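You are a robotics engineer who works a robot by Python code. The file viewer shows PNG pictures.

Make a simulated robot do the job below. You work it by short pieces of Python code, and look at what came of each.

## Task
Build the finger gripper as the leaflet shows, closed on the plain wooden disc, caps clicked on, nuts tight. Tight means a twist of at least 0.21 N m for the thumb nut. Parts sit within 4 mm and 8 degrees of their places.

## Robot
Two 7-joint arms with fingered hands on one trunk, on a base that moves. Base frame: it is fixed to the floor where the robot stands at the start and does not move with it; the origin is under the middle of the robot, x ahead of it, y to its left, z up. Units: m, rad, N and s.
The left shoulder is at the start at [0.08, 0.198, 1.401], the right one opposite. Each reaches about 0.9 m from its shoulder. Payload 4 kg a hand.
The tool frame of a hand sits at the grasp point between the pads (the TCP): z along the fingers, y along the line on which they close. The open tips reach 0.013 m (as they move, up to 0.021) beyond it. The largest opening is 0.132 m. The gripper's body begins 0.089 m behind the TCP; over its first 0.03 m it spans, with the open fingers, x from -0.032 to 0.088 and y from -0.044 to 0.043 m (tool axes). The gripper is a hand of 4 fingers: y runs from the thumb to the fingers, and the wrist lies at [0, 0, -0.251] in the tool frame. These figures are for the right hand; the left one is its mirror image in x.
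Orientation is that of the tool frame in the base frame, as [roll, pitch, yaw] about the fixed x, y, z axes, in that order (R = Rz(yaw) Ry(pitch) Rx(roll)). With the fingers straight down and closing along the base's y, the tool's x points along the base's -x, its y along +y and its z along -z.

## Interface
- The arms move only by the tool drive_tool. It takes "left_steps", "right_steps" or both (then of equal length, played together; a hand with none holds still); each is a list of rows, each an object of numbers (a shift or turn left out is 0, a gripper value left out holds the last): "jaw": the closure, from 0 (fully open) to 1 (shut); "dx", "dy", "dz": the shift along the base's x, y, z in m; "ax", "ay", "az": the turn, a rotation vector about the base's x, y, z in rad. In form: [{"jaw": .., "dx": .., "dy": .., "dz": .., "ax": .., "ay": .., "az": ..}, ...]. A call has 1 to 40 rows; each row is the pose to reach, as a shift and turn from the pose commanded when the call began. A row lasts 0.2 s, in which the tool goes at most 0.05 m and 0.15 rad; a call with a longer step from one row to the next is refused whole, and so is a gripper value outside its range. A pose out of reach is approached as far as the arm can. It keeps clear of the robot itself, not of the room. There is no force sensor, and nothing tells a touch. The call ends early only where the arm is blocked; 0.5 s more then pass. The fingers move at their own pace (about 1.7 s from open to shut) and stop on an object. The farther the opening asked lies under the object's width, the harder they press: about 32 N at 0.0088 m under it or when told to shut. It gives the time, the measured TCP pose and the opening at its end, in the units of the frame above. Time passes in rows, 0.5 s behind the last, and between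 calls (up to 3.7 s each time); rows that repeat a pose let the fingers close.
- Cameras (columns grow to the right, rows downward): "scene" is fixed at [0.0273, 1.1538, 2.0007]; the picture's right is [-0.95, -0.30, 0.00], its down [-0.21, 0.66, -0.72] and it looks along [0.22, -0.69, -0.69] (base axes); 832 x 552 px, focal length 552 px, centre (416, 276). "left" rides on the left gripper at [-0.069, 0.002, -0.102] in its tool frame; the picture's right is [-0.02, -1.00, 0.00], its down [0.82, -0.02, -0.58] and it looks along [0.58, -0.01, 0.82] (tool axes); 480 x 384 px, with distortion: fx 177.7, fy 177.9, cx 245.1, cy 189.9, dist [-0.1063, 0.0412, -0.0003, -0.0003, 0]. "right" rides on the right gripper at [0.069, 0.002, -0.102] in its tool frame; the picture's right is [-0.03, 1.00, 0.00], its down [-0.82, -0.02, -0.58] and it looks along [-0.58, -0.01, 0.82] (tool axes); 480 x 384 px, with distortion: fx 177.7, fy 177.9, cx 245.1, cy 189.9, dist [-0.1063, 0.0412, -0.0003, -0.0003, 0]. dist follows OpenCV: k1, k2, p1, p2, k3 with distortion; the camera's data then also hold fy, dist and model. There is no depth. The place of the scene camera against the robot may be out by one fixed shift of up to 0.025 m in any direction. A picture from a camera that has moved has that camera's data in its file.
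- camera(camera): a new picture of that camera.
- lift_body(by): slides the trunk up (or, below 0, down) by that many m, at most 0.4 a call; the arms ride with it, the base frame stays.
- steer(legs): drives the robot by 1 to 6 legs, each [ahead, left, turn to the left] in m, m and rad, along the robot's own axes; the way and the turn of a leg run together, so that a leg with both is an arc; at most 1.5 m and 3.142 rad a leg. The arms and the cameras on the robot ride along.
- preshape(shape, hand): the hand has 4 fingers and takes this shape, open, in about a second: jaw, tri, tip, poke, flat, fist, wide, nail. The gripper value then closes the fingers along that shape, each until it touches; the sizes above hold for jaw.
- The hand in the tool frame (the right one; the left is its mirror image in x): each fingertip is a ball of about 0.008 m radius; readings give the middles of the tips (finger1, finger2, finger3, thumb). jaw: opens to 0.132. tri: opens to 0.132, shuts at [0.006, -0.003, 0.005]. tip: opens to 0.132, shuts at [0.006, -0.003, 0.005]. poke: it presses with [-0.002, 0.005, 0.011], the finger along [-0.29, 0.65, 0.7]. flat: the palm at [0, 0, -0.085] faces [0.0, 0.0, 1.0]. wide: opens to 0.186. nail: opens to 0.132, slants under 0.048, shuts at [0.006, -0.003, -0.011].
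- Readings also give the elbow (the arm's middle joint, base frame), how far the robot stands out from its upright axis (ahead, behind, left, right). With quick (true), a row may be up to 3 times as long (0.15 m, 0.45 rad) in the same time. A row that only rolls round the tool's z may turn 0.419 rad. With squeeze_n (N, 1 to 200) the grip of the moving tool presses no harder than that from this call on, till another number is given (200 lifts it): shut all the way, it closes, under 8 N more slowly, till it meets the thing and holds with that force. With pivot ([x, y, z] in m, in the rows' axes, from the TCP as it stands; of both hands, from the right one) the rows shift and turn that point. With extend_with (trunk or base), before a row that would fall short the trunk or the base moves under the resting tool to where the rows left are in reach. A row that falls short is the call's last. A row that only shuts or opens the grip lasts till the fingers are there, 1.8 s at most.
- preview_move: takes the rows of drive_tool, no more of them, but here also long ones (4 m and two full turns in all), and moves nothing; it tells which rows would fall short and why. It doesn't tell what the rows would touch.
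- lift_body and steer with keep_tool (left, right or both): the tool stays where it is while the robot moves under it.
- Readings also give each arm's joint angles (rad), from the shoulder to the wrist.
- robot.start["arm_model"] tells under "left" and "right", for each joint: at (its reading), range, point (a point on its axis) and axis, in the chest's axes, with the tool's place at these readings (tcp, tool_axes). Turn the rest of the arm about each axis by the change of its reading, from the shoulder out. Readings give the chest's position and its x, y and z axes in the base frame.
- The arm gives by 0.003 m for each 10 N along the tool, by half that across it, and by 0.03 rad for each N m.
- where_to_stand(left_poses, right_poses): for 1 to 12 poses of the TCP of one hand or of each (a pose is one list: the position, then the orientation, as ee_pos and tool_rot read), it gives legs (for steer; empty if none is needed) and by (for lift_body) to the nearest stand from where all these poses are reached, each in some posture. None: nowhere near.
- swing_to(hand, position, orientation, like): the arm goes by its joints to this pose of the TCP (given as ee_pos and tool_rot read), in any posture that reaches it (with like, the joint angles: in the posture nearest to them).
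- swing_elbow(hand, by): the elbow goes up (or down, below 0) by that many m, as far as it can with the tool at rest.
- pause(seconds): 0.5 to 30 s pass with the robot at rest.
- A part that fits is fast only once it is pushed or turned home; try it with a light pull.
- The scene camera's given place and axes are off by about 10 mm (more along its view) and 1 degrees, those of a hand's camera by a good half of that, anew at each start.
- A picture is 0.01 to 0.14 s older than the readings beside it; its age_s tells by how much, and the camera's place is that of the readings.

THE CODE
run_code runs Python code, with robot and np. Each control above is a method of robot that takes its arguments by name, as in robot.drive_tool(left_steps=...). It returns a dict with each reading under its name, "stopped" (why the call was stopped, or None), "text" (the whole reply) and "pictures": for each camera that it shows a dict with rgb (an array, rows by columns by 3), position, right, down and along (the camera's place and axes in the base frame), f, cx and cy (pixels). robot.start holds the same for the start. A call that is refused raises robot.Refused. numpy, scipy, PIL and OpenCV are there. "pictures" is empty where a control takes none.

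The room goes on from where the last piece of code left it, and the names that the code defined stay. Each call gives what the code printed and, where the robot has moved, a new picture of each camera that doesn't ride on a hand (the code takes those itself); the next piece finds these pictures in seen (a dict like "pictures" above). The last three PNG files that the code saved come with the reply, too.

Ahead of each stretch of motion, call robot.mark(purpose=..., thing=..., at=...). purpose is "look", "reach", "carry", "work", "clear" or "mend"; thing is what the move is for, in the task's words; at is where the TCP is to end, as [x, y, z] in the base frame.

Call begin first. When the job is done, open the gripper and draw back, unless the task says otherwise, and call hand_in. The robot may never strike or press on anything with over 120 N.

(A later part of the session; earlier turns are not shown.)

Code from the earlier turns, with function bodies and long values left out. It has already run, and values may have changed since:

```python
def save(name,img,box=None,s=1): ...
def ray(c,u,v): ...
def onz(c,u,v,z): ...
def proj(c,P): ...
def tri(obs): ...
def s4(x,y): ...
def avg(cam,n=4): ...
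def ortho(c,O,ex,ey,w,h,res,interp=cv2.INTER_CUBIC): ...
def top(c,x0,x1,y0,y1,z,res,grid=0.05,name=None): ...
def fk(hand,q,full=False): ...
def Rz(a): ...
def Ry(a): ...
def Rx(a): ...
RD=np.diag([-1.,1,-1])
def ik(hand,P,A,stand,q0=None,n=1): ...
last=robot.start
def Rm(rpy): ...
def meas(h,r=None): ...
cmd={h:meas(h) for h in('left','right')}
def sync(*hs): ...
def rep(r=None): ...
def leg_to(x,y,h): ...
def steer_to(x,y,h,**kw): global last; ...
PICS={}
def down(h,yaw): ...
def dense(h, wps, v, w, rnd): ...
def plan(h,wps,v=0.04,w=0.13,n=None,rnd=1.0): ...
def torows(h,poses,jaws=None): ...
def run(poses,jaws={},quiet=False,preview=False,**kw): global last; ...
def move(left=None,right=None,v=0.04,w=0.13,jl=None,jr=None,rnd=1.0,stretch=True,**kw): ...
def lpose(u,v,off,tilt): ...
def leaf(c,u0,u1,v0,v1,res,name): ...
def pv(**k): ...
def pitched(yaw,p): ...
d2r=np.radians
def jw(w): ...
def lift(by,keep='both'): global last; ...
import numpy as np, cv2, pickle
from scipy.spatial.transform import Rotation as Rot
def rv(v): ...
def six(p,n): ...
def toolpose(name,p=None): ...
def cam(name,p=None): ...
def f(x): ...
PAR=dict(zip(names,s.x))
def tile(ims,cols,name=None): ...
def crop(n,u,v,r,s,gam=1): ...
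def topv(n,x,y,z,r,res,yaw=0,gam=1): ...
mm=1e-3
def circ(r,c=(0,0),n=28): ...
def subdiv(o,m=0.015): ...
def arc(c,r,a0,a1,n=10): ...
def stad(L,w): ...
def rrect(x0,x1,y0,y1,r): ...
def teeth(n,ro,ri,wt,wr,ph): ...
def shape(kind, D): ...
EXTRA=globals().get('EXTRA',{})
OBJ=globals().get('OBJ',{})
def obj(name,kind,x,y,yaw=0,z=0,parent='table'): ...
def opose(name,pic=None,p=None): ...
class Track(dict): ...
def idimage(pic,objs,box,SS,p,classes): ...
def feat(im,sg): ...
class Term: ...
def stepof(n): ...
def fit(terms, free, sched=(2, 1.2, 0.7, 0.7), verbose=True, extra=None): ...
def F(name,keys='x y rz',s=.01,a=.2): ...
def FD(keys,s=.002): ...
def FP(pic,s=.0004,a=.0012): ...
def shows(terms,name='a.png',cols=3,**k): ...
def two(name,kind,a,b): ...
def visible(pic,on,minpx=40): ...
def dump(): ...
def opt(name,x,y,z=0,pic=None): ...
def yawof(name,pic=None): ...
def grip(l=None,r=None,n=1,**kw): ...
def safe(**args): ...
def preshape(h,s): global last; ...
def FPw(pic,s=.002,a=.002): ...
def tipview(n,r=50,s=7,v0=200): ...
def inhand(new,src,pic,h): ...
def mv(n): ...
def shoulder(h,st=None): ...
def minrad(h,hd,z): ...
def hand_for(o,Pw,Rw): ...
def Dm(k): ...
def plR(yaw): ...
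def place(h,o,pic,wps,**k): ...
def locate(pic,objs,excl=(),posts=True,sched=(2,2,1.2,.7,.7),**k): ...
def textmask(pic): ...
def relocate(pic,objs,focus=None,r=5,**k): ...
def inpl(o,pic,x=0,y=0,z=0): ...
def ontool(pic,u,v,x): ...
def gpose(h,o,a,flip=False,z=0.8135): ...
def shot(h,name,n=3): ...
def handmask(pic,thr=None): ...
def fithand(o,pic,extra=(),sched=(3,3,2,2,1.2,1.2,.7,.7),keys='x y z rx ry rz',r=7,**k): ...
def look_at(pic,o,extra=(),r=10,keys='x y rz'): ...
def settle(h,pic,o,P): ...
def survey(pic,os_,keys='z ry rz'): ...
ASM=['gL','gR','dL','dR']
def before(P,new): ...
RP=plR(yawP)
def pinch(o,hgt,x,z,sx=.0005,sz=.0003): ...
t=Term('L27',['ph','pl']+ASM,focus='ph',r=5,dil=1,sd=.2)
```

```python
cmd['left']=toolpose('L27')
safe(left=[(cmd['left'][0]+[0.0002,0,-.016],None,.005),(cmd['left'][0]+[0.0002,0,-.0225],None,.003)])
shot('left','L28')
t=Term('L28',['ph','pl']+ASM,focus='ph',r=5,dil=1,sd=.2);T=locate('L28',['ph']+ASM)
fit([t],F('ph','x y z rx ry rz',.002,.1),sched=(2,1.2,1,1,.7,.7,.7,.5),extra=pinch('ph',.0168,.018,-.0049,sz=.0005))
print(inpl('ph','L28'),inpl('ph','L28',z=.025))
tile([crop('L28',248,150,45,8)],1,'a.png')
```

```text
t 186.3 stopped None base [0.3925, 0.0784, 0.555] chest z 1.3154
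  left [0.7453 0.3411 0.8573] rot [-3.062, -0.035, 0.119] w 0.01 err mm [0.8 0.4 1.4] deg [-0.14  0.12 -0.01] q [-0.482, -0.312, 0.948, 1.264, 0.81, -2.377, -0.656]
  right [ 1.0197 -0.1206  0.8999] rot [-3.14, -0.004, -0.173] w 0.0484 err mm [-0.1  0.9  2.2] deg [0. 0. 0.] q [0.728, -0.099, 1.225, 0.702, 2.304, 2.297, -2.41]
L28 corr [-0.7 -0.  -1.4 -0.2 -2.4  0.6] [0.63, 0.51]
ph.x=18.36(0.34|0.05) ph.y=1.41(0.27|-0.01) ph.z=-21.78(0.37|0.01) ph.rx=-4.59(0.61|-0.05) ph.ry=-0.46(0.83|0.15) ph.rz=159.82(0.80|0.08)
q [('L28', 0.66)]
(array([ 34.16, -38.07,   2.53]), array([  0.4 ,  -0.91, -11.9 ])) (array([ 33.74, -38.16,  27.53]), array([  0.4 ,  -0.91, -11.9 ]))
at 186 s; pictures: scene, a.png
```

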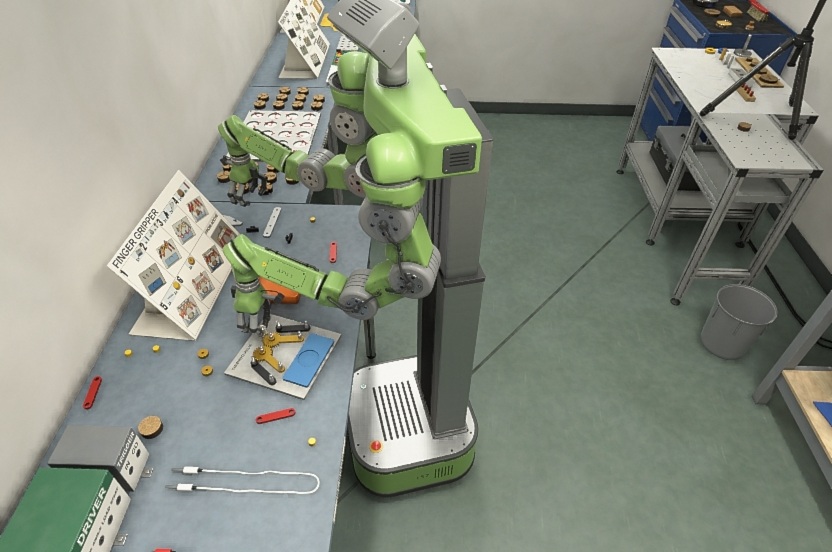

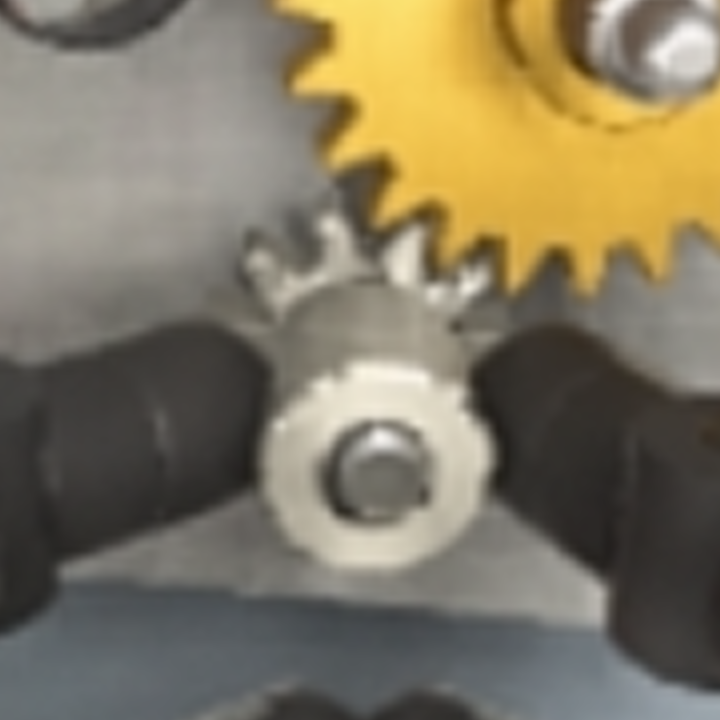

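```python
robot.mark(purpose='clear',thing='pinion',at=[0.745,0.341,0.91])
move(left=[(cmd['left'][0]+[0,0,-.0015],None)],quiet=True)
grip(l=jw(.028),quiet=True)
safe(left=[(cmd['left'][0]+[0,0,.05],None,.02)],quiet=True)
shot('left','L29');shot('right','R53')
obj('pn','pinion',Dm('pp.x'),Dm('pp.y'),d2r(-12),0,'pl');ASM=['gL','gR','dL','dR','pn']
survey('L29',['gL','gR','dL','dR']);survey('L29',['pn'],'z rz')
c=cam('R53');I=onz(c,50+(1004-760)/2,64/2,.8275);O=onz(c,50+(893-760)/2,54/2,.8275);print(I,O,np.linalg.norm(I-O))
eu=(O-I)/np.linalg.norm(O-I);ev=np.cross([0,0,1],eu)
im=ortho(c,I-.03*eu-.02*ev,eu,ev,.09,.11,.0001).copy()
for k in range(0,1100,100):
    for j in range(0,900,100):cv2.circle(im,(j,k),2,(255,0,0),-1)
save('a.png',im);dump()
```

```text
L29 corr [-0.4 -0.8  0.7  0.5 -0.2  1. ] [0.72, 0.7]
gL [-0.01 24.44  0.24] [  0.     0.22 158.35] q 0.81
gR [ -0.03 -24.5   -0.18] [  0.     0.05 203.14] q 0.81
dL [ 0.   64.15  0.45] [  0.    -0.72 156.97] q 0.86
dR [  0.   -64.15   1.21] [  0.    -0.14 203.73] q 0.81
L29 corr [-0.4 -0.7  0.7 -0.5 -1.8  1.2] [0.7, 0.68]
pn [ 34.28 -38.12   0.29] [  0.     0.   -10.69] q 0.70
[ 1.1214 -0.0825  0.8275] [ 1.1316 -0.0443  0.8275] 0.03955866656751808
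at 190 s; pictures: scene, a.png
```

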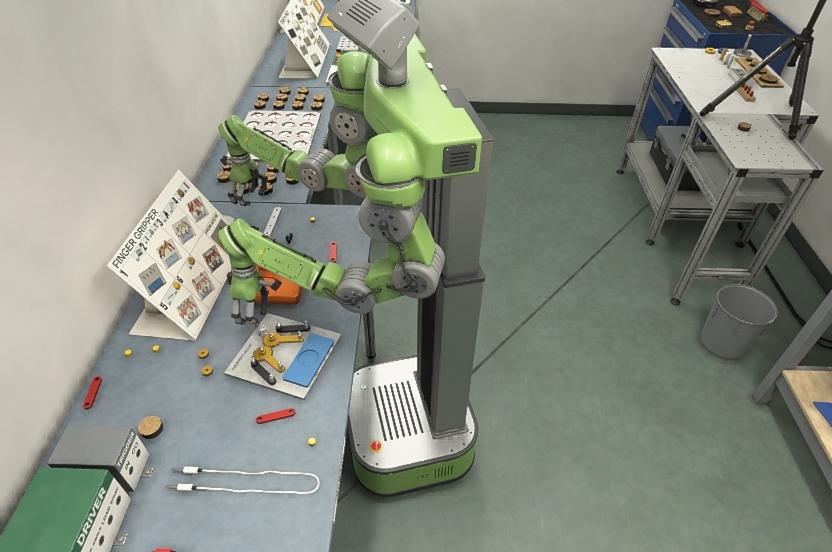

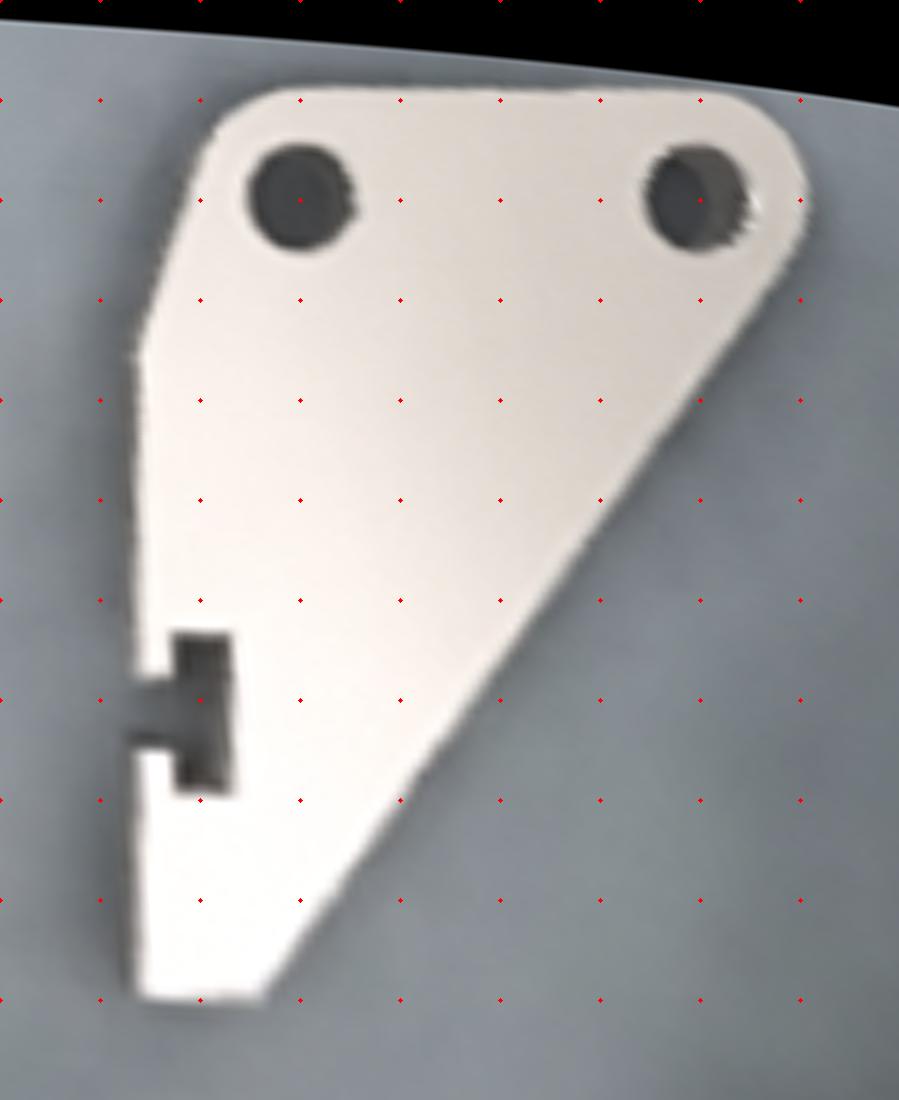

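```python
for k,v in {'f.r':11.1,'f.d':39.7,'f.in':16.2,'f.v0':15,'f.tip':80,'f.tw':12.5,'f.sv':51.4,'f.nk':7,'f.lip':3.7,'f.hd':5.8,'f.hw':16.3,'f.hole':5.4,'f.t':7.2}.items():PAR['#'+k]=v*mm
def finger(D,s):
    r=D('f.r');d=D('f.d');ui=-D('f.in');sv=D('f.sv');a=ui+D('f.lip');b=a+D('f.hd');nk=D('f.nk')/2;hw=D('f.hw')/2
    o=np.r_[arc((0,0),r,d2r(197),d2r(270),7),arc((d,0),r,d2r(-90),d2r(35.5),10),[[ui+D('f.tw'),D('f.tip')],[ui,D('f.tip')],[ui,sv+nk],[a,sv+nk],[a,sv+hw],[b,sv+hw],[b,sv-hw],[a,sv-hw],[a,sv-nk],[ui,sv-nk],[ui,D('f.v0')]]]
    return [(subdiv(o*[1,s]),[circ(D('f.hole')),circ(D('f.hole'),(d,0))],0,D('f.t'),'finger')]
EXTRA['fL']=lambda D:finger(D,1);EXTRA['fR']=lambda D:finger(D,-1)
obj('f1','fL',I[0],I[1],np.arctan2(eu[1],eu[0]));obj('f2','fR',1.1864,-0.0082,np.arctan2(.0115,.035))
t=Term('R53','f1',r=4,dil=3);fit([t],F('f1'))
def wedge(o,s,z=0.8135):
    sg=1 if OBJ[o][0]=='fL' else -1;b=np.array([.305,-.952*sg]);p=np.array([-.0162,.0975*sg])+s*b
    P=opt(o,*p);P[2]=z;return P,down('right',yawof(o)+np.arctan2(b[1],b[0])+np.pi)
PR,AR=wedge('f1',.047)
robot.mark(purpose='reach',thing='finger plate',at=[float(v) for v in PR])
sync()
safe(right=[(PR+[0,0,.06],AR),(PR+[0,0,.03],AR,.02)],left=[([0.73,0.52,0.93],None),([0.56,0.72,0.93],down('left',d2r(-120)))],rnd=2)
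shot('right','R54')
T=[Term(n,'f1',r=4,dil=3) for n in('R53','R54')]+[Term('R4','f1',r=3)]
fit(T,{**F('f1'),**FP('R53',.0008),**FP('R54',.0008),**FD('f.r f.in f.v0 f.tip f.tw f.sv f.nk f.lip f.hd f.hw f.hole',.0005),**FD('f.d',.0001)},sched=(3,2,1.2,.7,.7,.7))
tile([T[1].show(S=4),crop('R54',240,190,190,1.6)],2,'a.png')
```

```text
f1.x=1121.53(0.08|0.02) f1.y=-82.63(0.07|0.03) f1.rz=75.14(0.11|-0.01)
q [('R53', 0.91)]
t 193.8 stopped None base [0.3925, 0.0784, 0.555] chest z 1.3152
  left [0.56   0.7175 0.9325] rot [3.135, -0.001, 1.046] w 0.0278 err mm [ 0.  -2.5  2.5] deg [-0.14 -0.36 -0.07] q [0.581, 0.024, 1.101, 0.817, 1.009, -2.524, -0.658]
  right [ 1.0712 -0.0701  0.8444] rot [-3.141, 0.002, 0.051] w 0.0484 err mm [1.1 0.8 0.9] deg [0.03 0.12 0.02] q [0.613, 0.178, 0.92, 0.565, 2.456, 2.046, -2.367]
f1.x=1122.14(0.28|-0.03) f1.y=-81.85(0.21|0.01) f1.rz=75.10(0.12|0.02) #f.r=10.82(0.07|-0.00) #f.in=16.23(0.14|-0.02) #f.v0=15.27(0.35|0.04) #f.tip=79.91(0.21|0.02) #f.tw=12.11(0.23|-0.00) #f.sv=51.66(0.17|-0.01) #f.nk=7.08(0.28|0.01) #f.lip=3.41(0.22|0.00) #f.hd=6.01(0.25|0.01) #f.hw=16.19(0.32|-0.01) #f.hole=5.52(0.06|0.00) #f.d=39.70(0.08|-0.00)
q [('R53', 0.93), ('R54', 0.88), ('R4', 0.95)]
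at 194 s; pictures: scene, a.png
```

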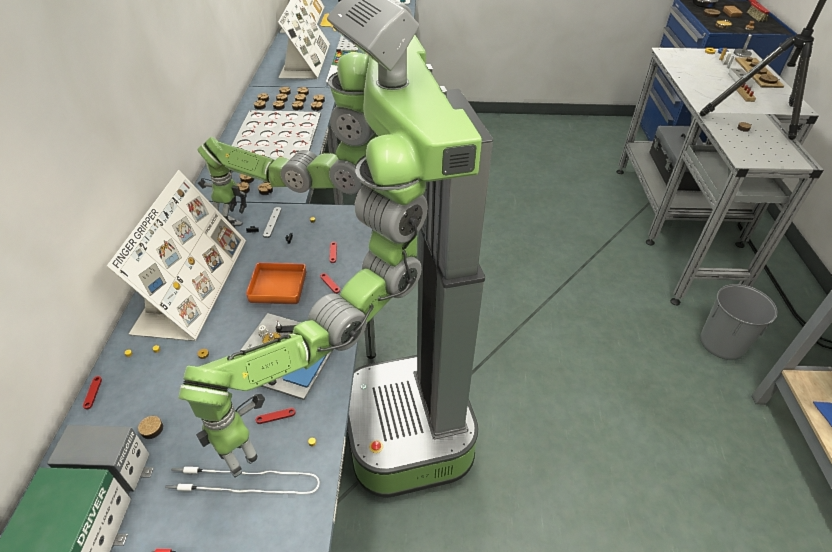

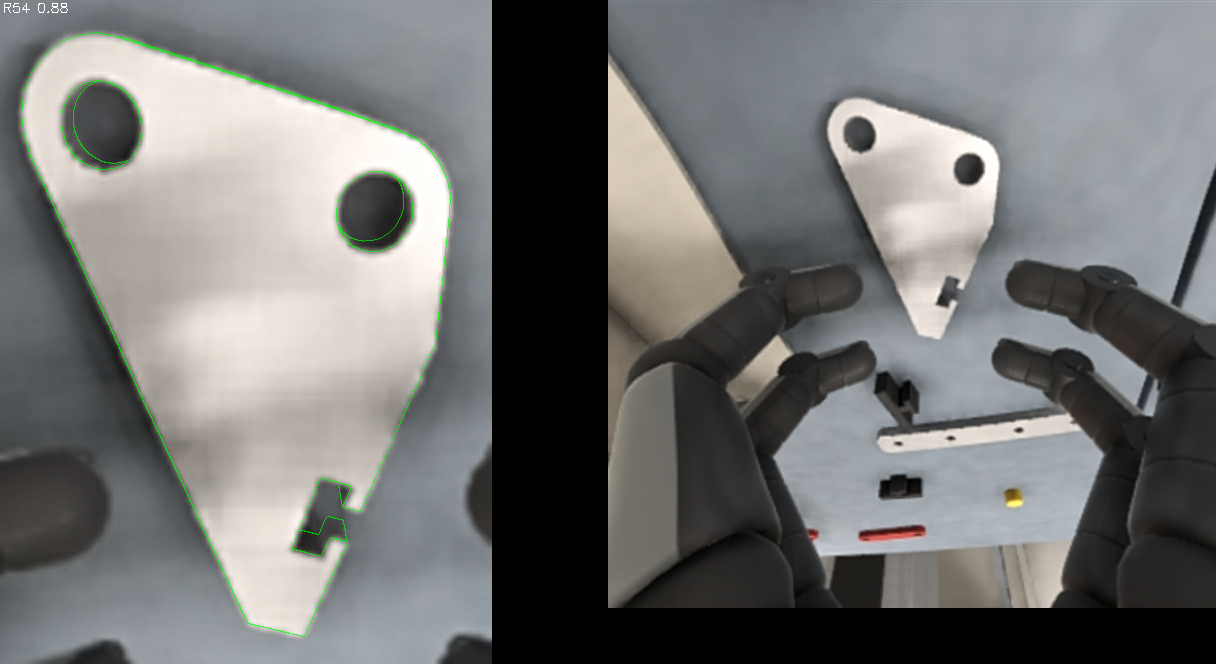

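```python
PR,AR=wedge('f1',.0465);cmd['right']=toolpose('R54')
safe(right=[(PR+[0,0,.022],AR,.008),(PR+[0,0,.008],AR,.008),(PR,AR,.004)],quiet=True)
settle('right','R55','f1',PR)
grip(r=1,n=4,squeeze_n=5,quiet=True);print(last['time_s'],last['right_width'],last['right_fingertips'])
shot('right','R56');inhand('fh','f1','R55','right');print(six(PAR,'fh'));fithand('fh','R56')
tile([tipview('R55',60,6),tipview('R56',60,6)],2,'a.png')
```

```text
tcp-aim [0.4 0.5 3.6] part in hand [-50.9  14.8   3.1] tips z [-0.012, -0.0113, -0.0115, -0.0103] w 0.0484
196.8 0.0322 [[0.0184, 0.0288, -0.0114], [-0.0176, 0.0182, -0.0109], [-0.0187, -0.0178, -0.0118], [0.0176, -0.0282, -0.0114]]
[-0.0509  0.0148  0.0031  0.0002 -0.0016 -1.8801]
fh R56 [-51.16  14.98   3.3 ] [   0.55   -0.28 -107.75] q 0.89
at 197 s; pictures: scene, a.png
```

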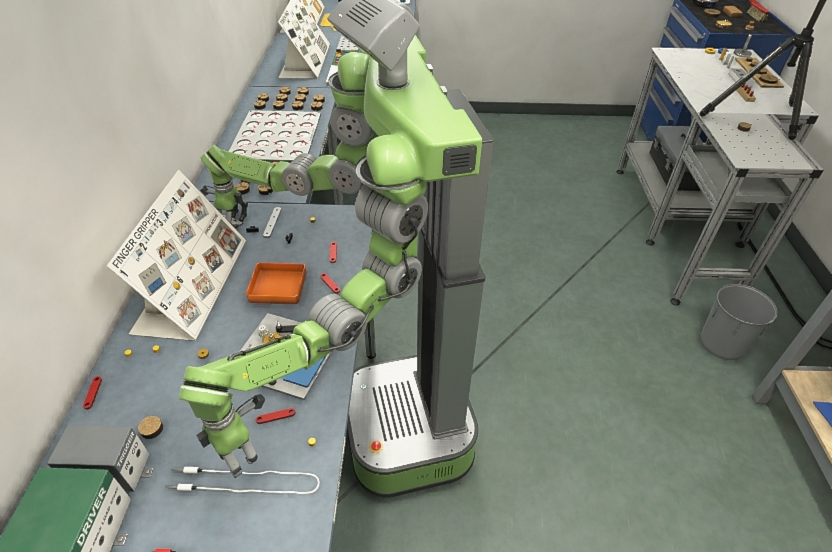

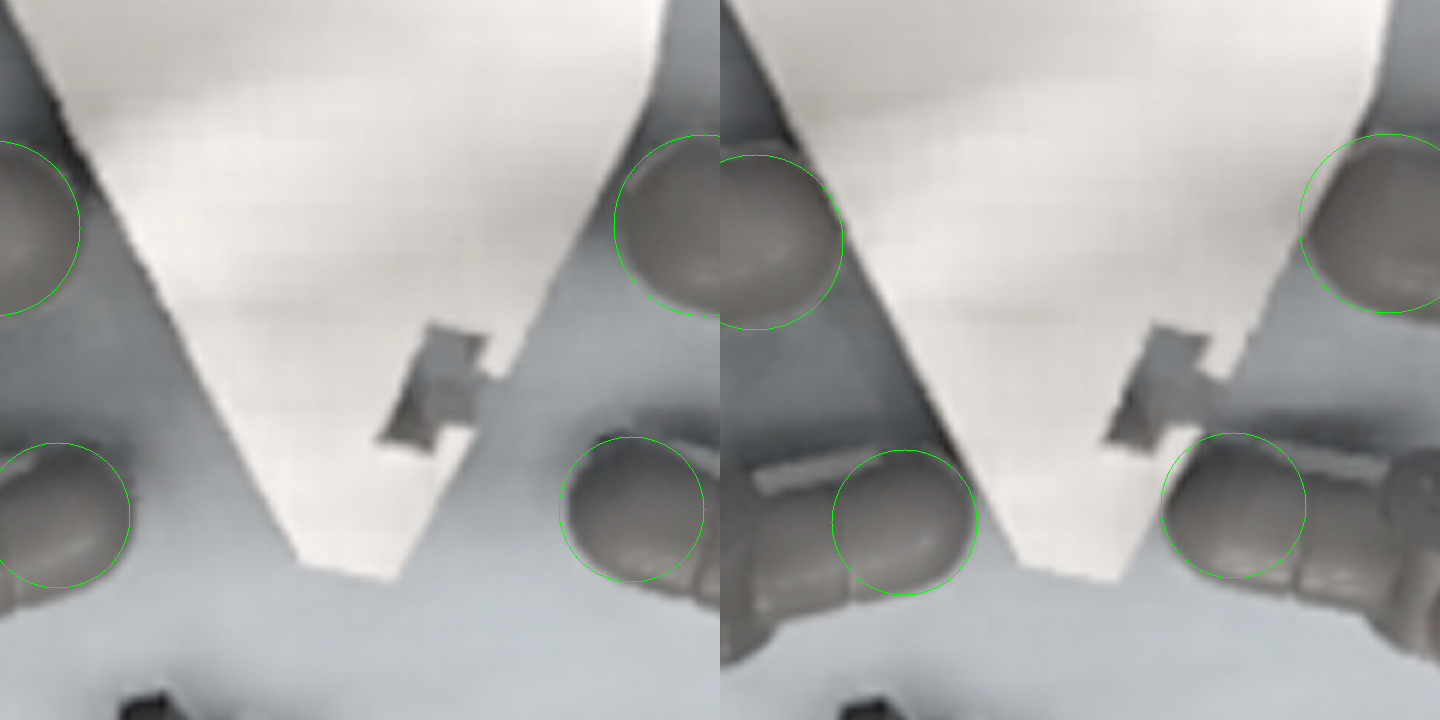

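```python
robot.mark(purpose='carry',thing='finger plate',at=[0.573,0.432,0.84])
safe(right=[(cmd['right'][0]+[0,0,.012],None,.006)],quiet=True);print(last['time_s'],last['right_width'],last['right_fingertips'])
shot('right','R57');t=fithand('fh','R57')
tile([tipview('R57',60,6),t.show(S=3)],2,'a.png')
```

```text
197.9 0.0265 [[0.0176, 0.027, -0.0115], [-0.0179, 0.0148, -0.0111], [-0.0177, -0.0146, -0.0108], [0.0184, -0.0252, -0.0116]]
fh R57 [-51.26  16.79  -1.64] [   4.26    2.94 -109.58] q 0.88
at 198 s; pictures: scene, a.png
```

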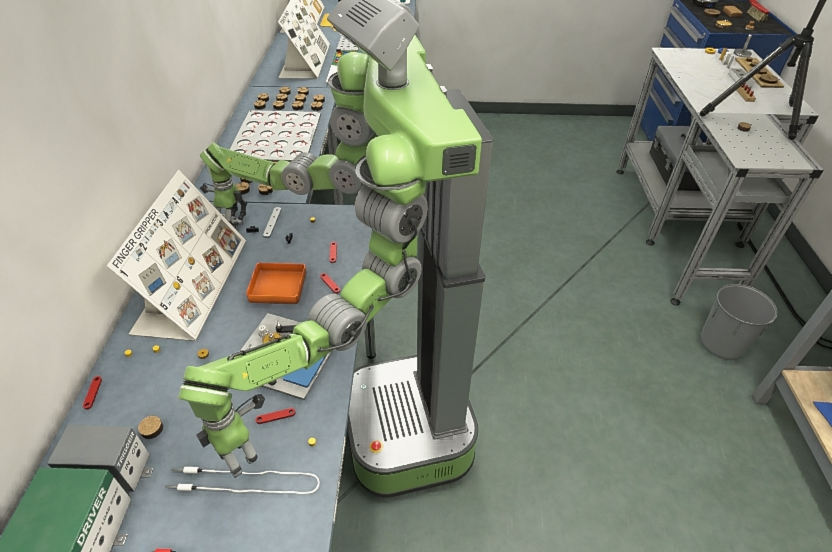

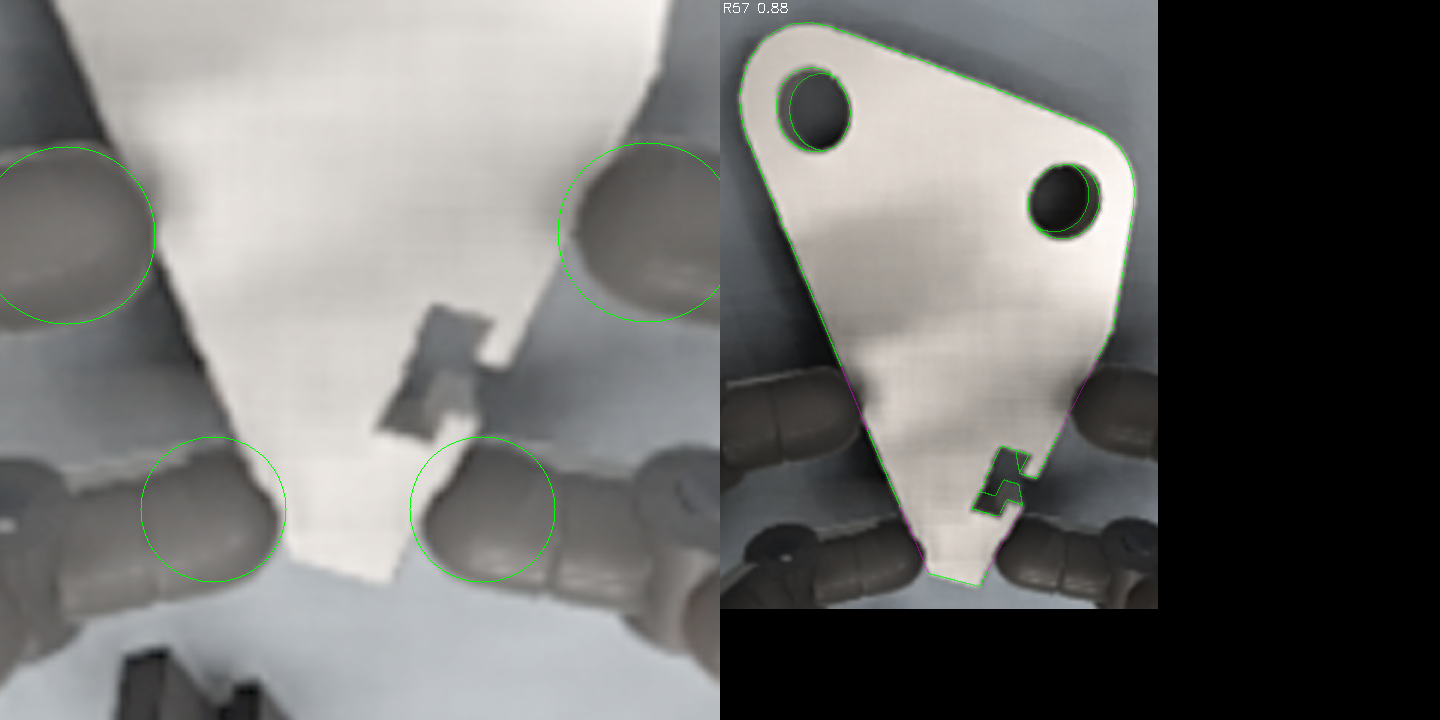

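```python
safe(right=[(cmd['right'][0]+[0,0,.009],None,.004)],quiet=True);print(last['time_s'],last['right_width'],last['right_fingertips'],last['right_ee_pos'])
shot('right','R58');t=fithand('fh','R58',r=12,sched=(5,4,3,3,2,2,1.2,1.2,.7,.7))
print([round(opt('fh',u,v,0,'R58')[2],4) for u,v in((0,-.011),(.048,-.007),(-.01,.08))])
tile([tipview('R58',60,6),t.show(S=3)],2,'a.png')
```

```text
199.0 0.0258 [[0.0182, 0.0277, -0.0108], [-0.0181, 0.0139, -0.0125], [-0.0177, -0.0146, -0.0108], [0.0184, -0.0252, -0.0116]] [1.0695, -0.0709, 0.8331]
fh R58 [-51.14  17.24  -4.24] [   7.04    5.34 -109.67] q 0.88
[np.float64(0.8276), np.float64(0.8236), np.float64(0.8395)]
at 199 s; pictures: scene, a.png
```

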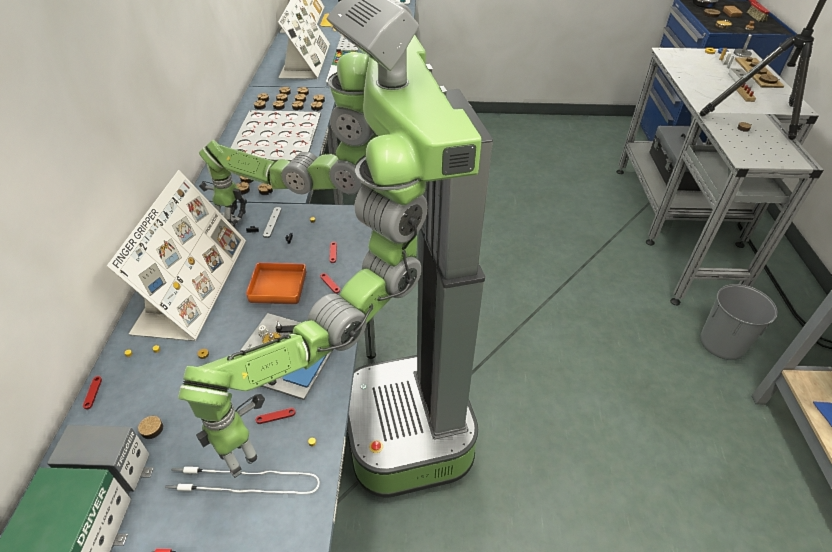

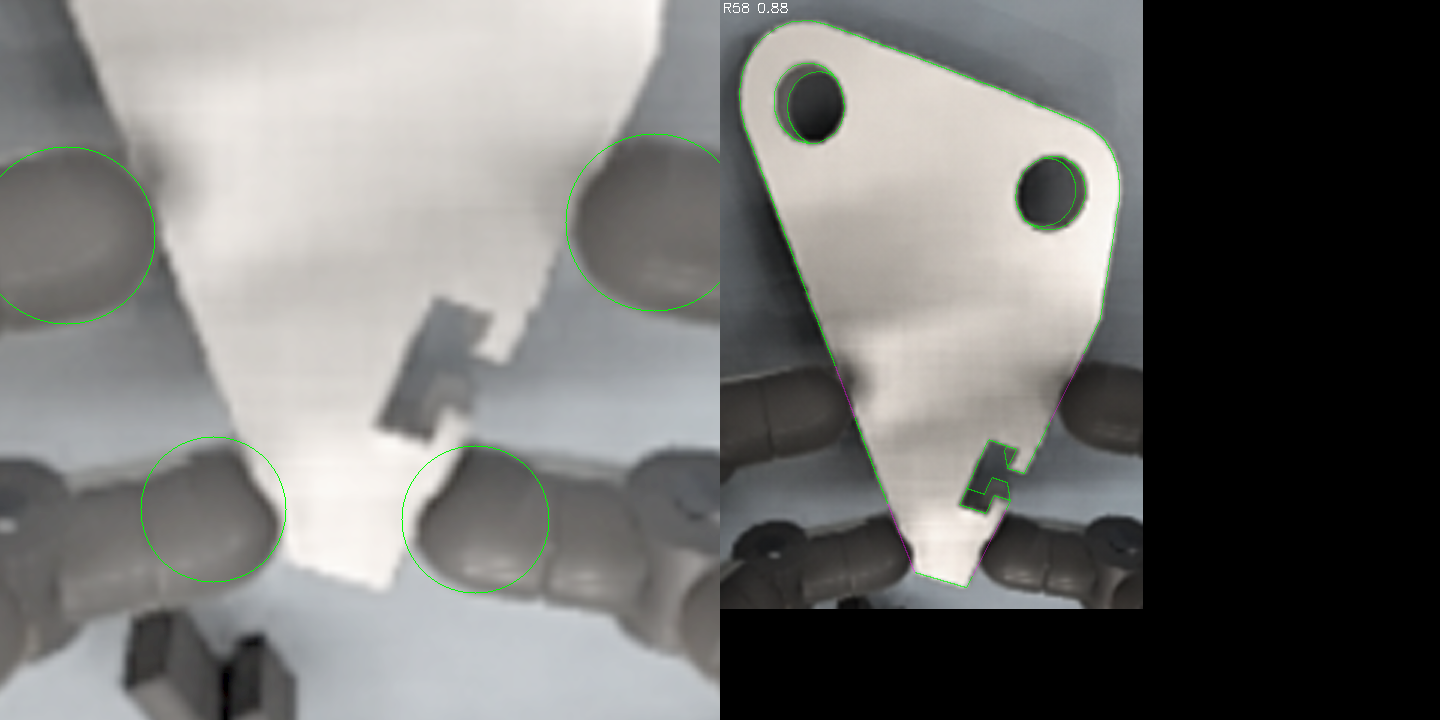

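```python
robot.mark(purpose='mend',thing='finger plate',at=[1.07,-0.071,0.817])
move(right=[(PR+[0,0,.008],AR,.006),(PR+[0,0,.0005],AR,.003)],quiet=True);print(last['time_s'],last['right_width'],last['right_fingertips'],last['right_ee_pos'])
shot('right','R59');inhand('fh','f1','R55','right');fithand('fh','R59')
run({'right':[(PR+[0,0,z],AR) for z in(.001,.0015,.002,.0025,.003,.003)]},{'right':[1]*6},squeeze_n=10,quiet=True);print(last['time_s'],last['right_width'],last['right_fingertips'],last['right_ee_pos'])
shot('right','R60');fithand('fh','R60')
robot.mark(purpose='carry',thing='finger plate',at=[0.573,0.432,0.84])
safe(right=[(PR+[0,0,.006],AR,.001),(PR+[0,0,.016],AR,.004)],quiet=True);print(last['time_s'],last['right_width'],last['right_fingertips'],last['right_ee_pos'])
shot('right','R61');t=fithand('fh','R61',r=10)
tile([tipview('R60',60,6),tipview('R61',60,6)],2,'a.png')
```

```text
200.4 0.0247 [[0.0182, 0.026, -0.0125], [-0.0185, 0.0134, -0.0112], [-0.0186, -0.0135, -0.0105], [0.0184, -0.0242, -0.0113]] [1.0692, -0.0706, 0.8185]
fh R59 [-55.64  16.5    2.11] [  -1.17    4.19 -109.32] q 0.78
201.7 0.0237 [[0.0182, 0.026, -0.0125], [-0.0185, 0.0134, -0.0112], [-0.0186, -0.0135, -0.0105], [0.0184, -0.0242, -0.0113]] [1.0695, -0.0704, 0.8186]
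fh R60 [-55.61  16.83   0.53] [   0.57   -0.11 -109.77] q 0.89
203.6 0.0054 [[0.0184, 0.0085, -0.0168], [-0.0184, 0.0047, -0.0123], [-0.0181, -0.0057, -0.012], [0.0176, -0.0087, -0.014]] [1.0695, -0.0698, 0.829]
fh R61 [-56.37  16.49   3.13] [  -3.69   15.97 -109.33] q 0.00
at 204 s; pictures: scene, a.png
```

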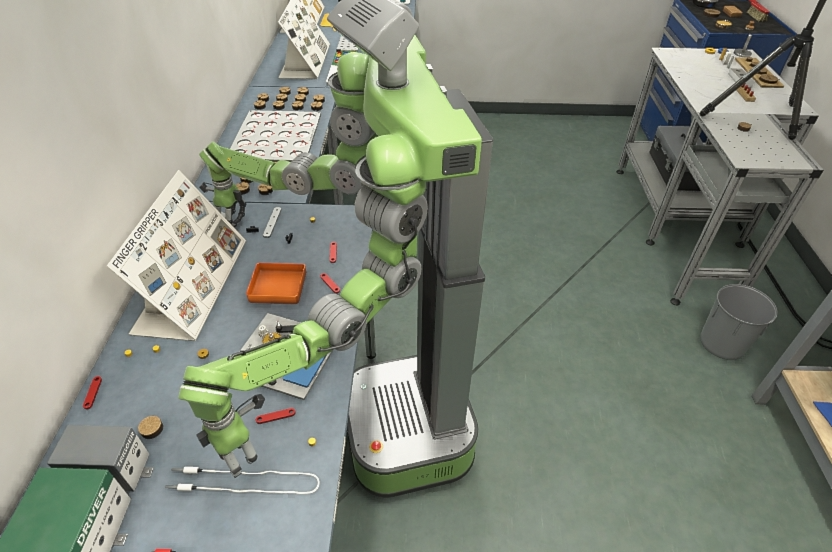

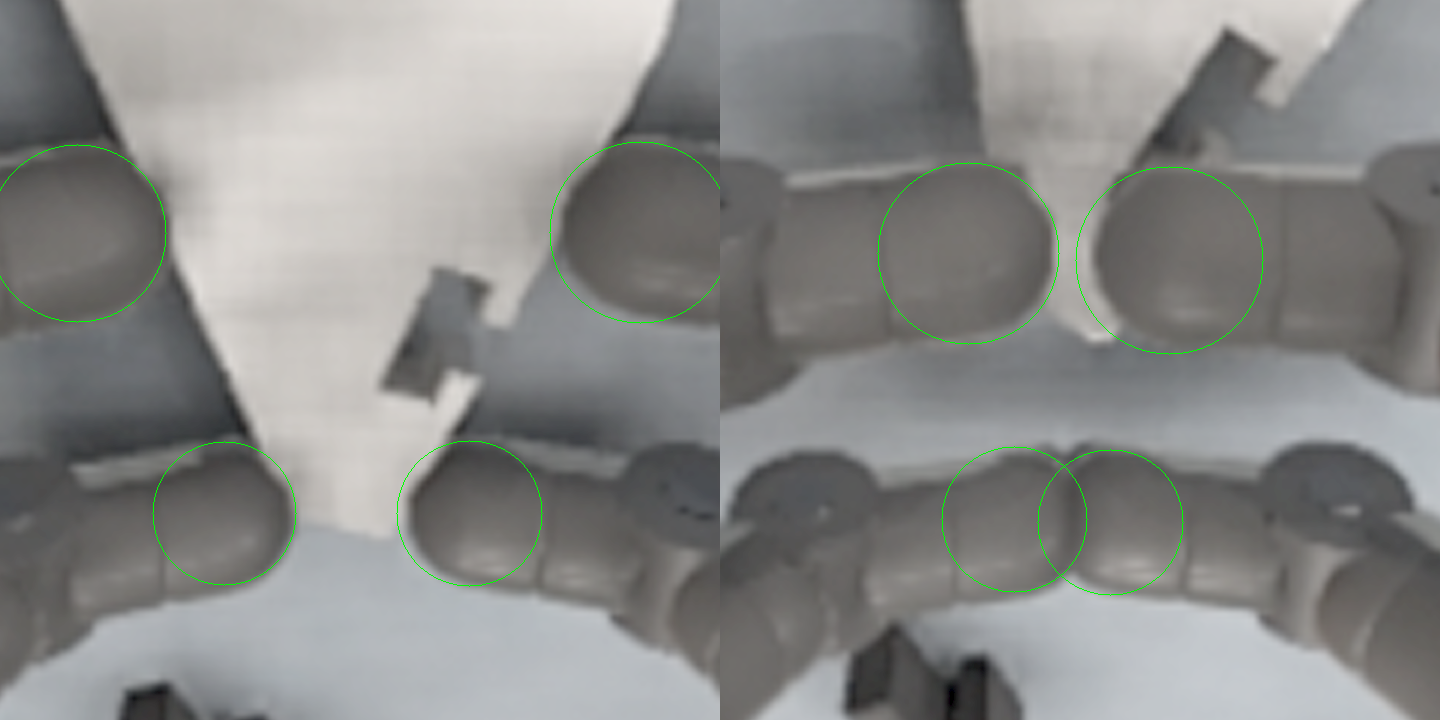

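```python
robot.mark(purpose='mend',thing='finger plate',at=[1.13,-0.06,0.87])
move(right=[(PR+[0,0,.055],AR,.012)],jr=jw(.054),quiet=True);grip(r=jw(.054),quiet=True);print(last['right_width'],last['right_fingertips'])
shot('right','R62')
grip(r=jw(.060),quiet=True);print(last['right_width'],last['right_fingertips'])
tile([crop('R62',240,190,190,2.5)],1,'a.png')
```

```text
0.0534 [[0.0182, 0.0354, -0.0064], [-0.0176, 0.0353, -0.0069], [-0.0173, -0.035, -0.0068], [0.0178, -0.0351, -0.0063]]
0.0593 [[0.0182, 0.038, -0.0038], [-0.0182, 0.0378, -0.0031], [-0.0179, -0.0382, -0.0029], [0.0181, -0.0384, -0.0036]]
at 206 s; pictures: scene, a.png
```

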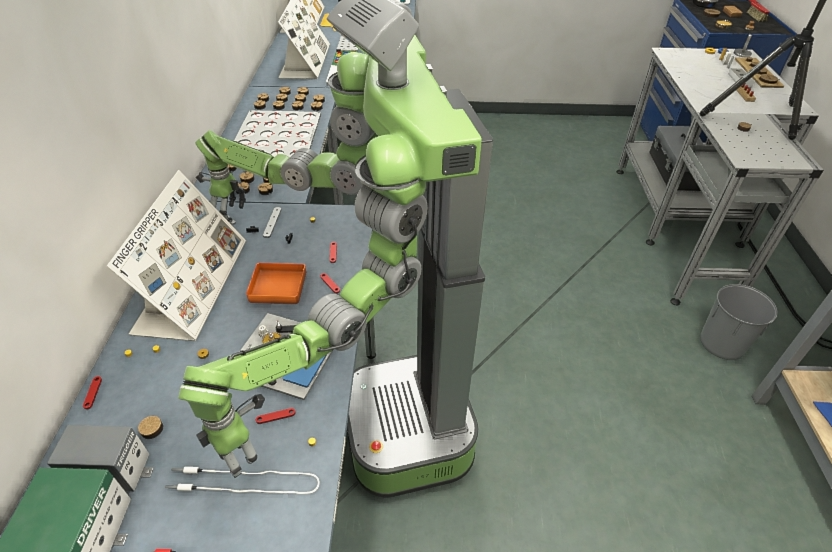

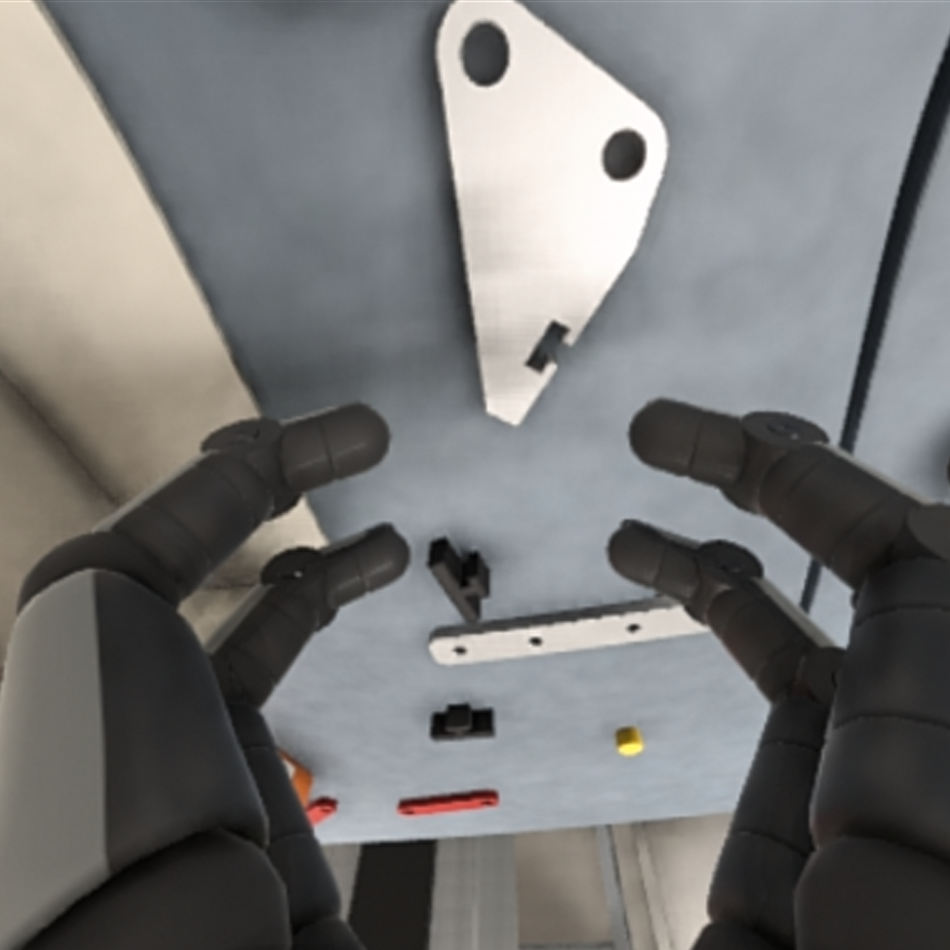

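```python
c=cam('R62');I=onz(c,50+624/2.5,154/2.5,.8275);O=onz(c,50+485/2.5,53/2.5,.8275)
obj('f1b','fL',I[0],I[1],np.arctan2(*(O-I)[1::-1]));look_at('R62','f1b',r=6)
def vgrip(o,z,sh=.003,yc=.0193,flip=False):
    sg=1 if OBJ[o][0]=='fL' else -1;xp=np.array([-.581,.814*sg]);yp=np.array([.814,.581*sg]);P=opt(o,*(sh*xp+yc*yp));P[2]=z
    return P,down('right',yawof(o)+np.arctan2(xp[1],xp[0])+(np.pi if flip else 0))
PR,AR=vgrip('f1b',0.8160);print(PR,np.degrees(Rot.from_matrix(AR@RD).as_euler('xyz')))
robot.mark(purpose='reach',thing='finger plate',at=[float(v) for v in PR])
safe(right=[(PR+[0,0,.04],AR),(PR+[0,0,.022],AR,.015)],jr=jw(.052),v=.03,quiet=True)
shot('right','R63');look_at('R63','f1b',r=6);print(last['right_width'],last['right_fingertips'])
inhand('tmp','f1b','R63','right')
def balls(o,pic,z=None):
    P,A=toolpose(pic);t,R=opose(o,pic);return [np.round((R.T@(P+A@x-t))*1e3,1) for x in PICS[pic]['tips']]
print(balls('f1b','R63'))
tile([crop('R63',240,190,190,2.2)],1,'a.png')
```

```text
f1b [1142.6  -97.8] yaw 62.9 dz 0.0 q 0.94
[ 1.1368 -0.0791  0.816 ] [   0.        0.     -171.5608]
f1b [1143.3  -96.1] yaw 62.8 dz -0.2 q 0.87
0.0513 [[0.0186, 0.0336, -0.0075], [-0.0178, 0.0341, -0.0078], [-0.0182, -0.0342, -0.008], [0.0172, -0.0337, -0.007]]
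[array([ -4. , -22.4,  26. ]), array([-25.5,   7. ,  26.4]), array([29.9, 46.8, 26.7]), array([50. , 17.7, 25.6])]
at 207 s; pictures: scene, a.png
```

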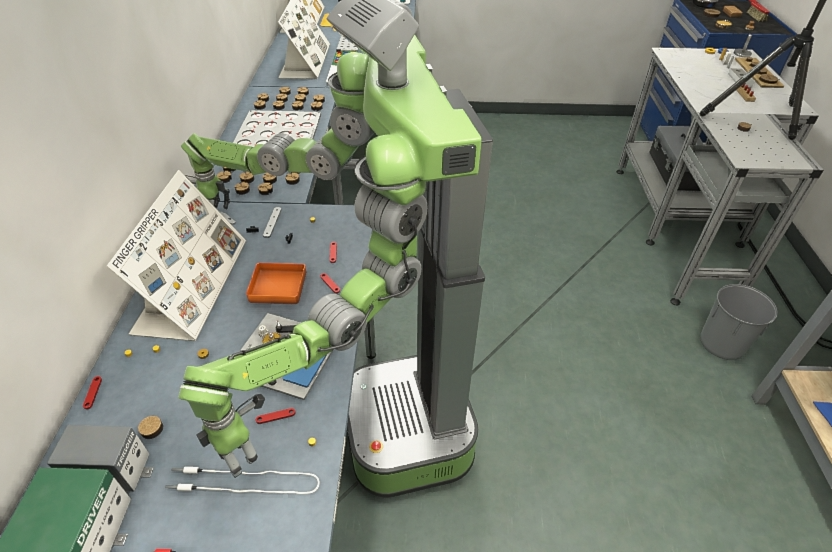

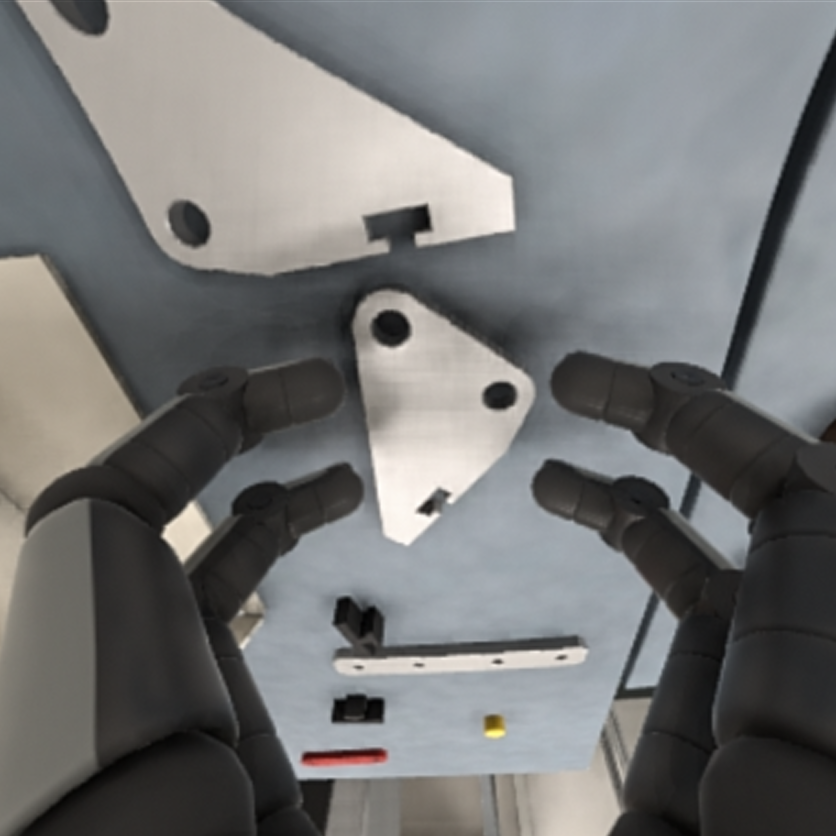

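```python
t=Term('R63','f2',r=12,dil=3,excl=[(228,150,22)]);fit([t],F('f2'),sched=(6,5,4,3,2,2),verbose=0);t=Term('R63','f2',r=4,dil=3);fit([t],F('f2'))
PR,AR=vgrip('f1b',0.8160)
safe(right=[(PR+[0,0,.017],AR,.004),(PR+[0,0,.003],AR,.005)],quiet=True)
settle('right','R64','f1b',PR);print(balls('f1b','R64'))
run({'right':[(PR+[0,0,z],AR) for z in(.0025,.0015,.0005,0,0,0,0,0)]},{'right':[1]*8},squeeze_n=7,quiet=True);print(last['time_s'],last['right_width'],last['right_fingertips'],last['right_ee_pos'])
shot('right','R65');inhand('fh','f1b','R64','right');fithand('fh','R65')
robot.mark(purpose='carry',thing='finger plate',at=[0.61,0.45,0.84])
safe(right=[(PR+[0,0,.003],AR,.001),(PR+[0,0,.013],AR,.004)],quiet=True);print(last['time_s'],last['right_width'],last['right_fingertips'],last['right_ee_pos'])
shot('right','R66');t=fithand('fh','R66',r=10)
tile([tipview('R65',70,5),tipview('R66',70,5)],2,'a.png')
```

```text
f2.x=1184.03(0.05|0.00) f2.y=-8.13(0.06|-0.01) f2.rz=16.45(0.08|0.01)
q [('R63', 0.9)]
tcp-aim [-0.8  1.5  4.5] part in hand [-3.4 21.  -0.3] tips z [-0.0082, -0.0078, -0.008, -0.007] w 0.0513
[array([ -0.8, -18.6,   8.5]), array([-23.1,   9.5,   8.1]), array([32. , 49.9,  8.2]), array([52.3, 20.9,  7.3])]
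211.2 0.0422 [[0.018, 0.0287, -0.0113], [-0.0186, 0.0299, -0.0107], [-0.0186, -0.0294, -0.0108], [0.0181, -0.0301, -0.009]] [1.1349, -0.0779, 0.8182]
fh R65 [-3.47 20.54  3.01] [  -0.03    0.33 -125.69] q 0.83
213.0 0.0426 [[0.018, 0.0287, -0.0113], [-0.0186, 0.0299, -0.0107], [-0.0186, -0.0294, -0.0108], [0.0181, -0.0301, -0.009]] [1.1352, -0.078, 0.8278]
fh R66 [-3.47 20.52  2.44] [  -0.22    0.42 -125.76] q 0.80
at 213 s; pictures: scene, a.png
```

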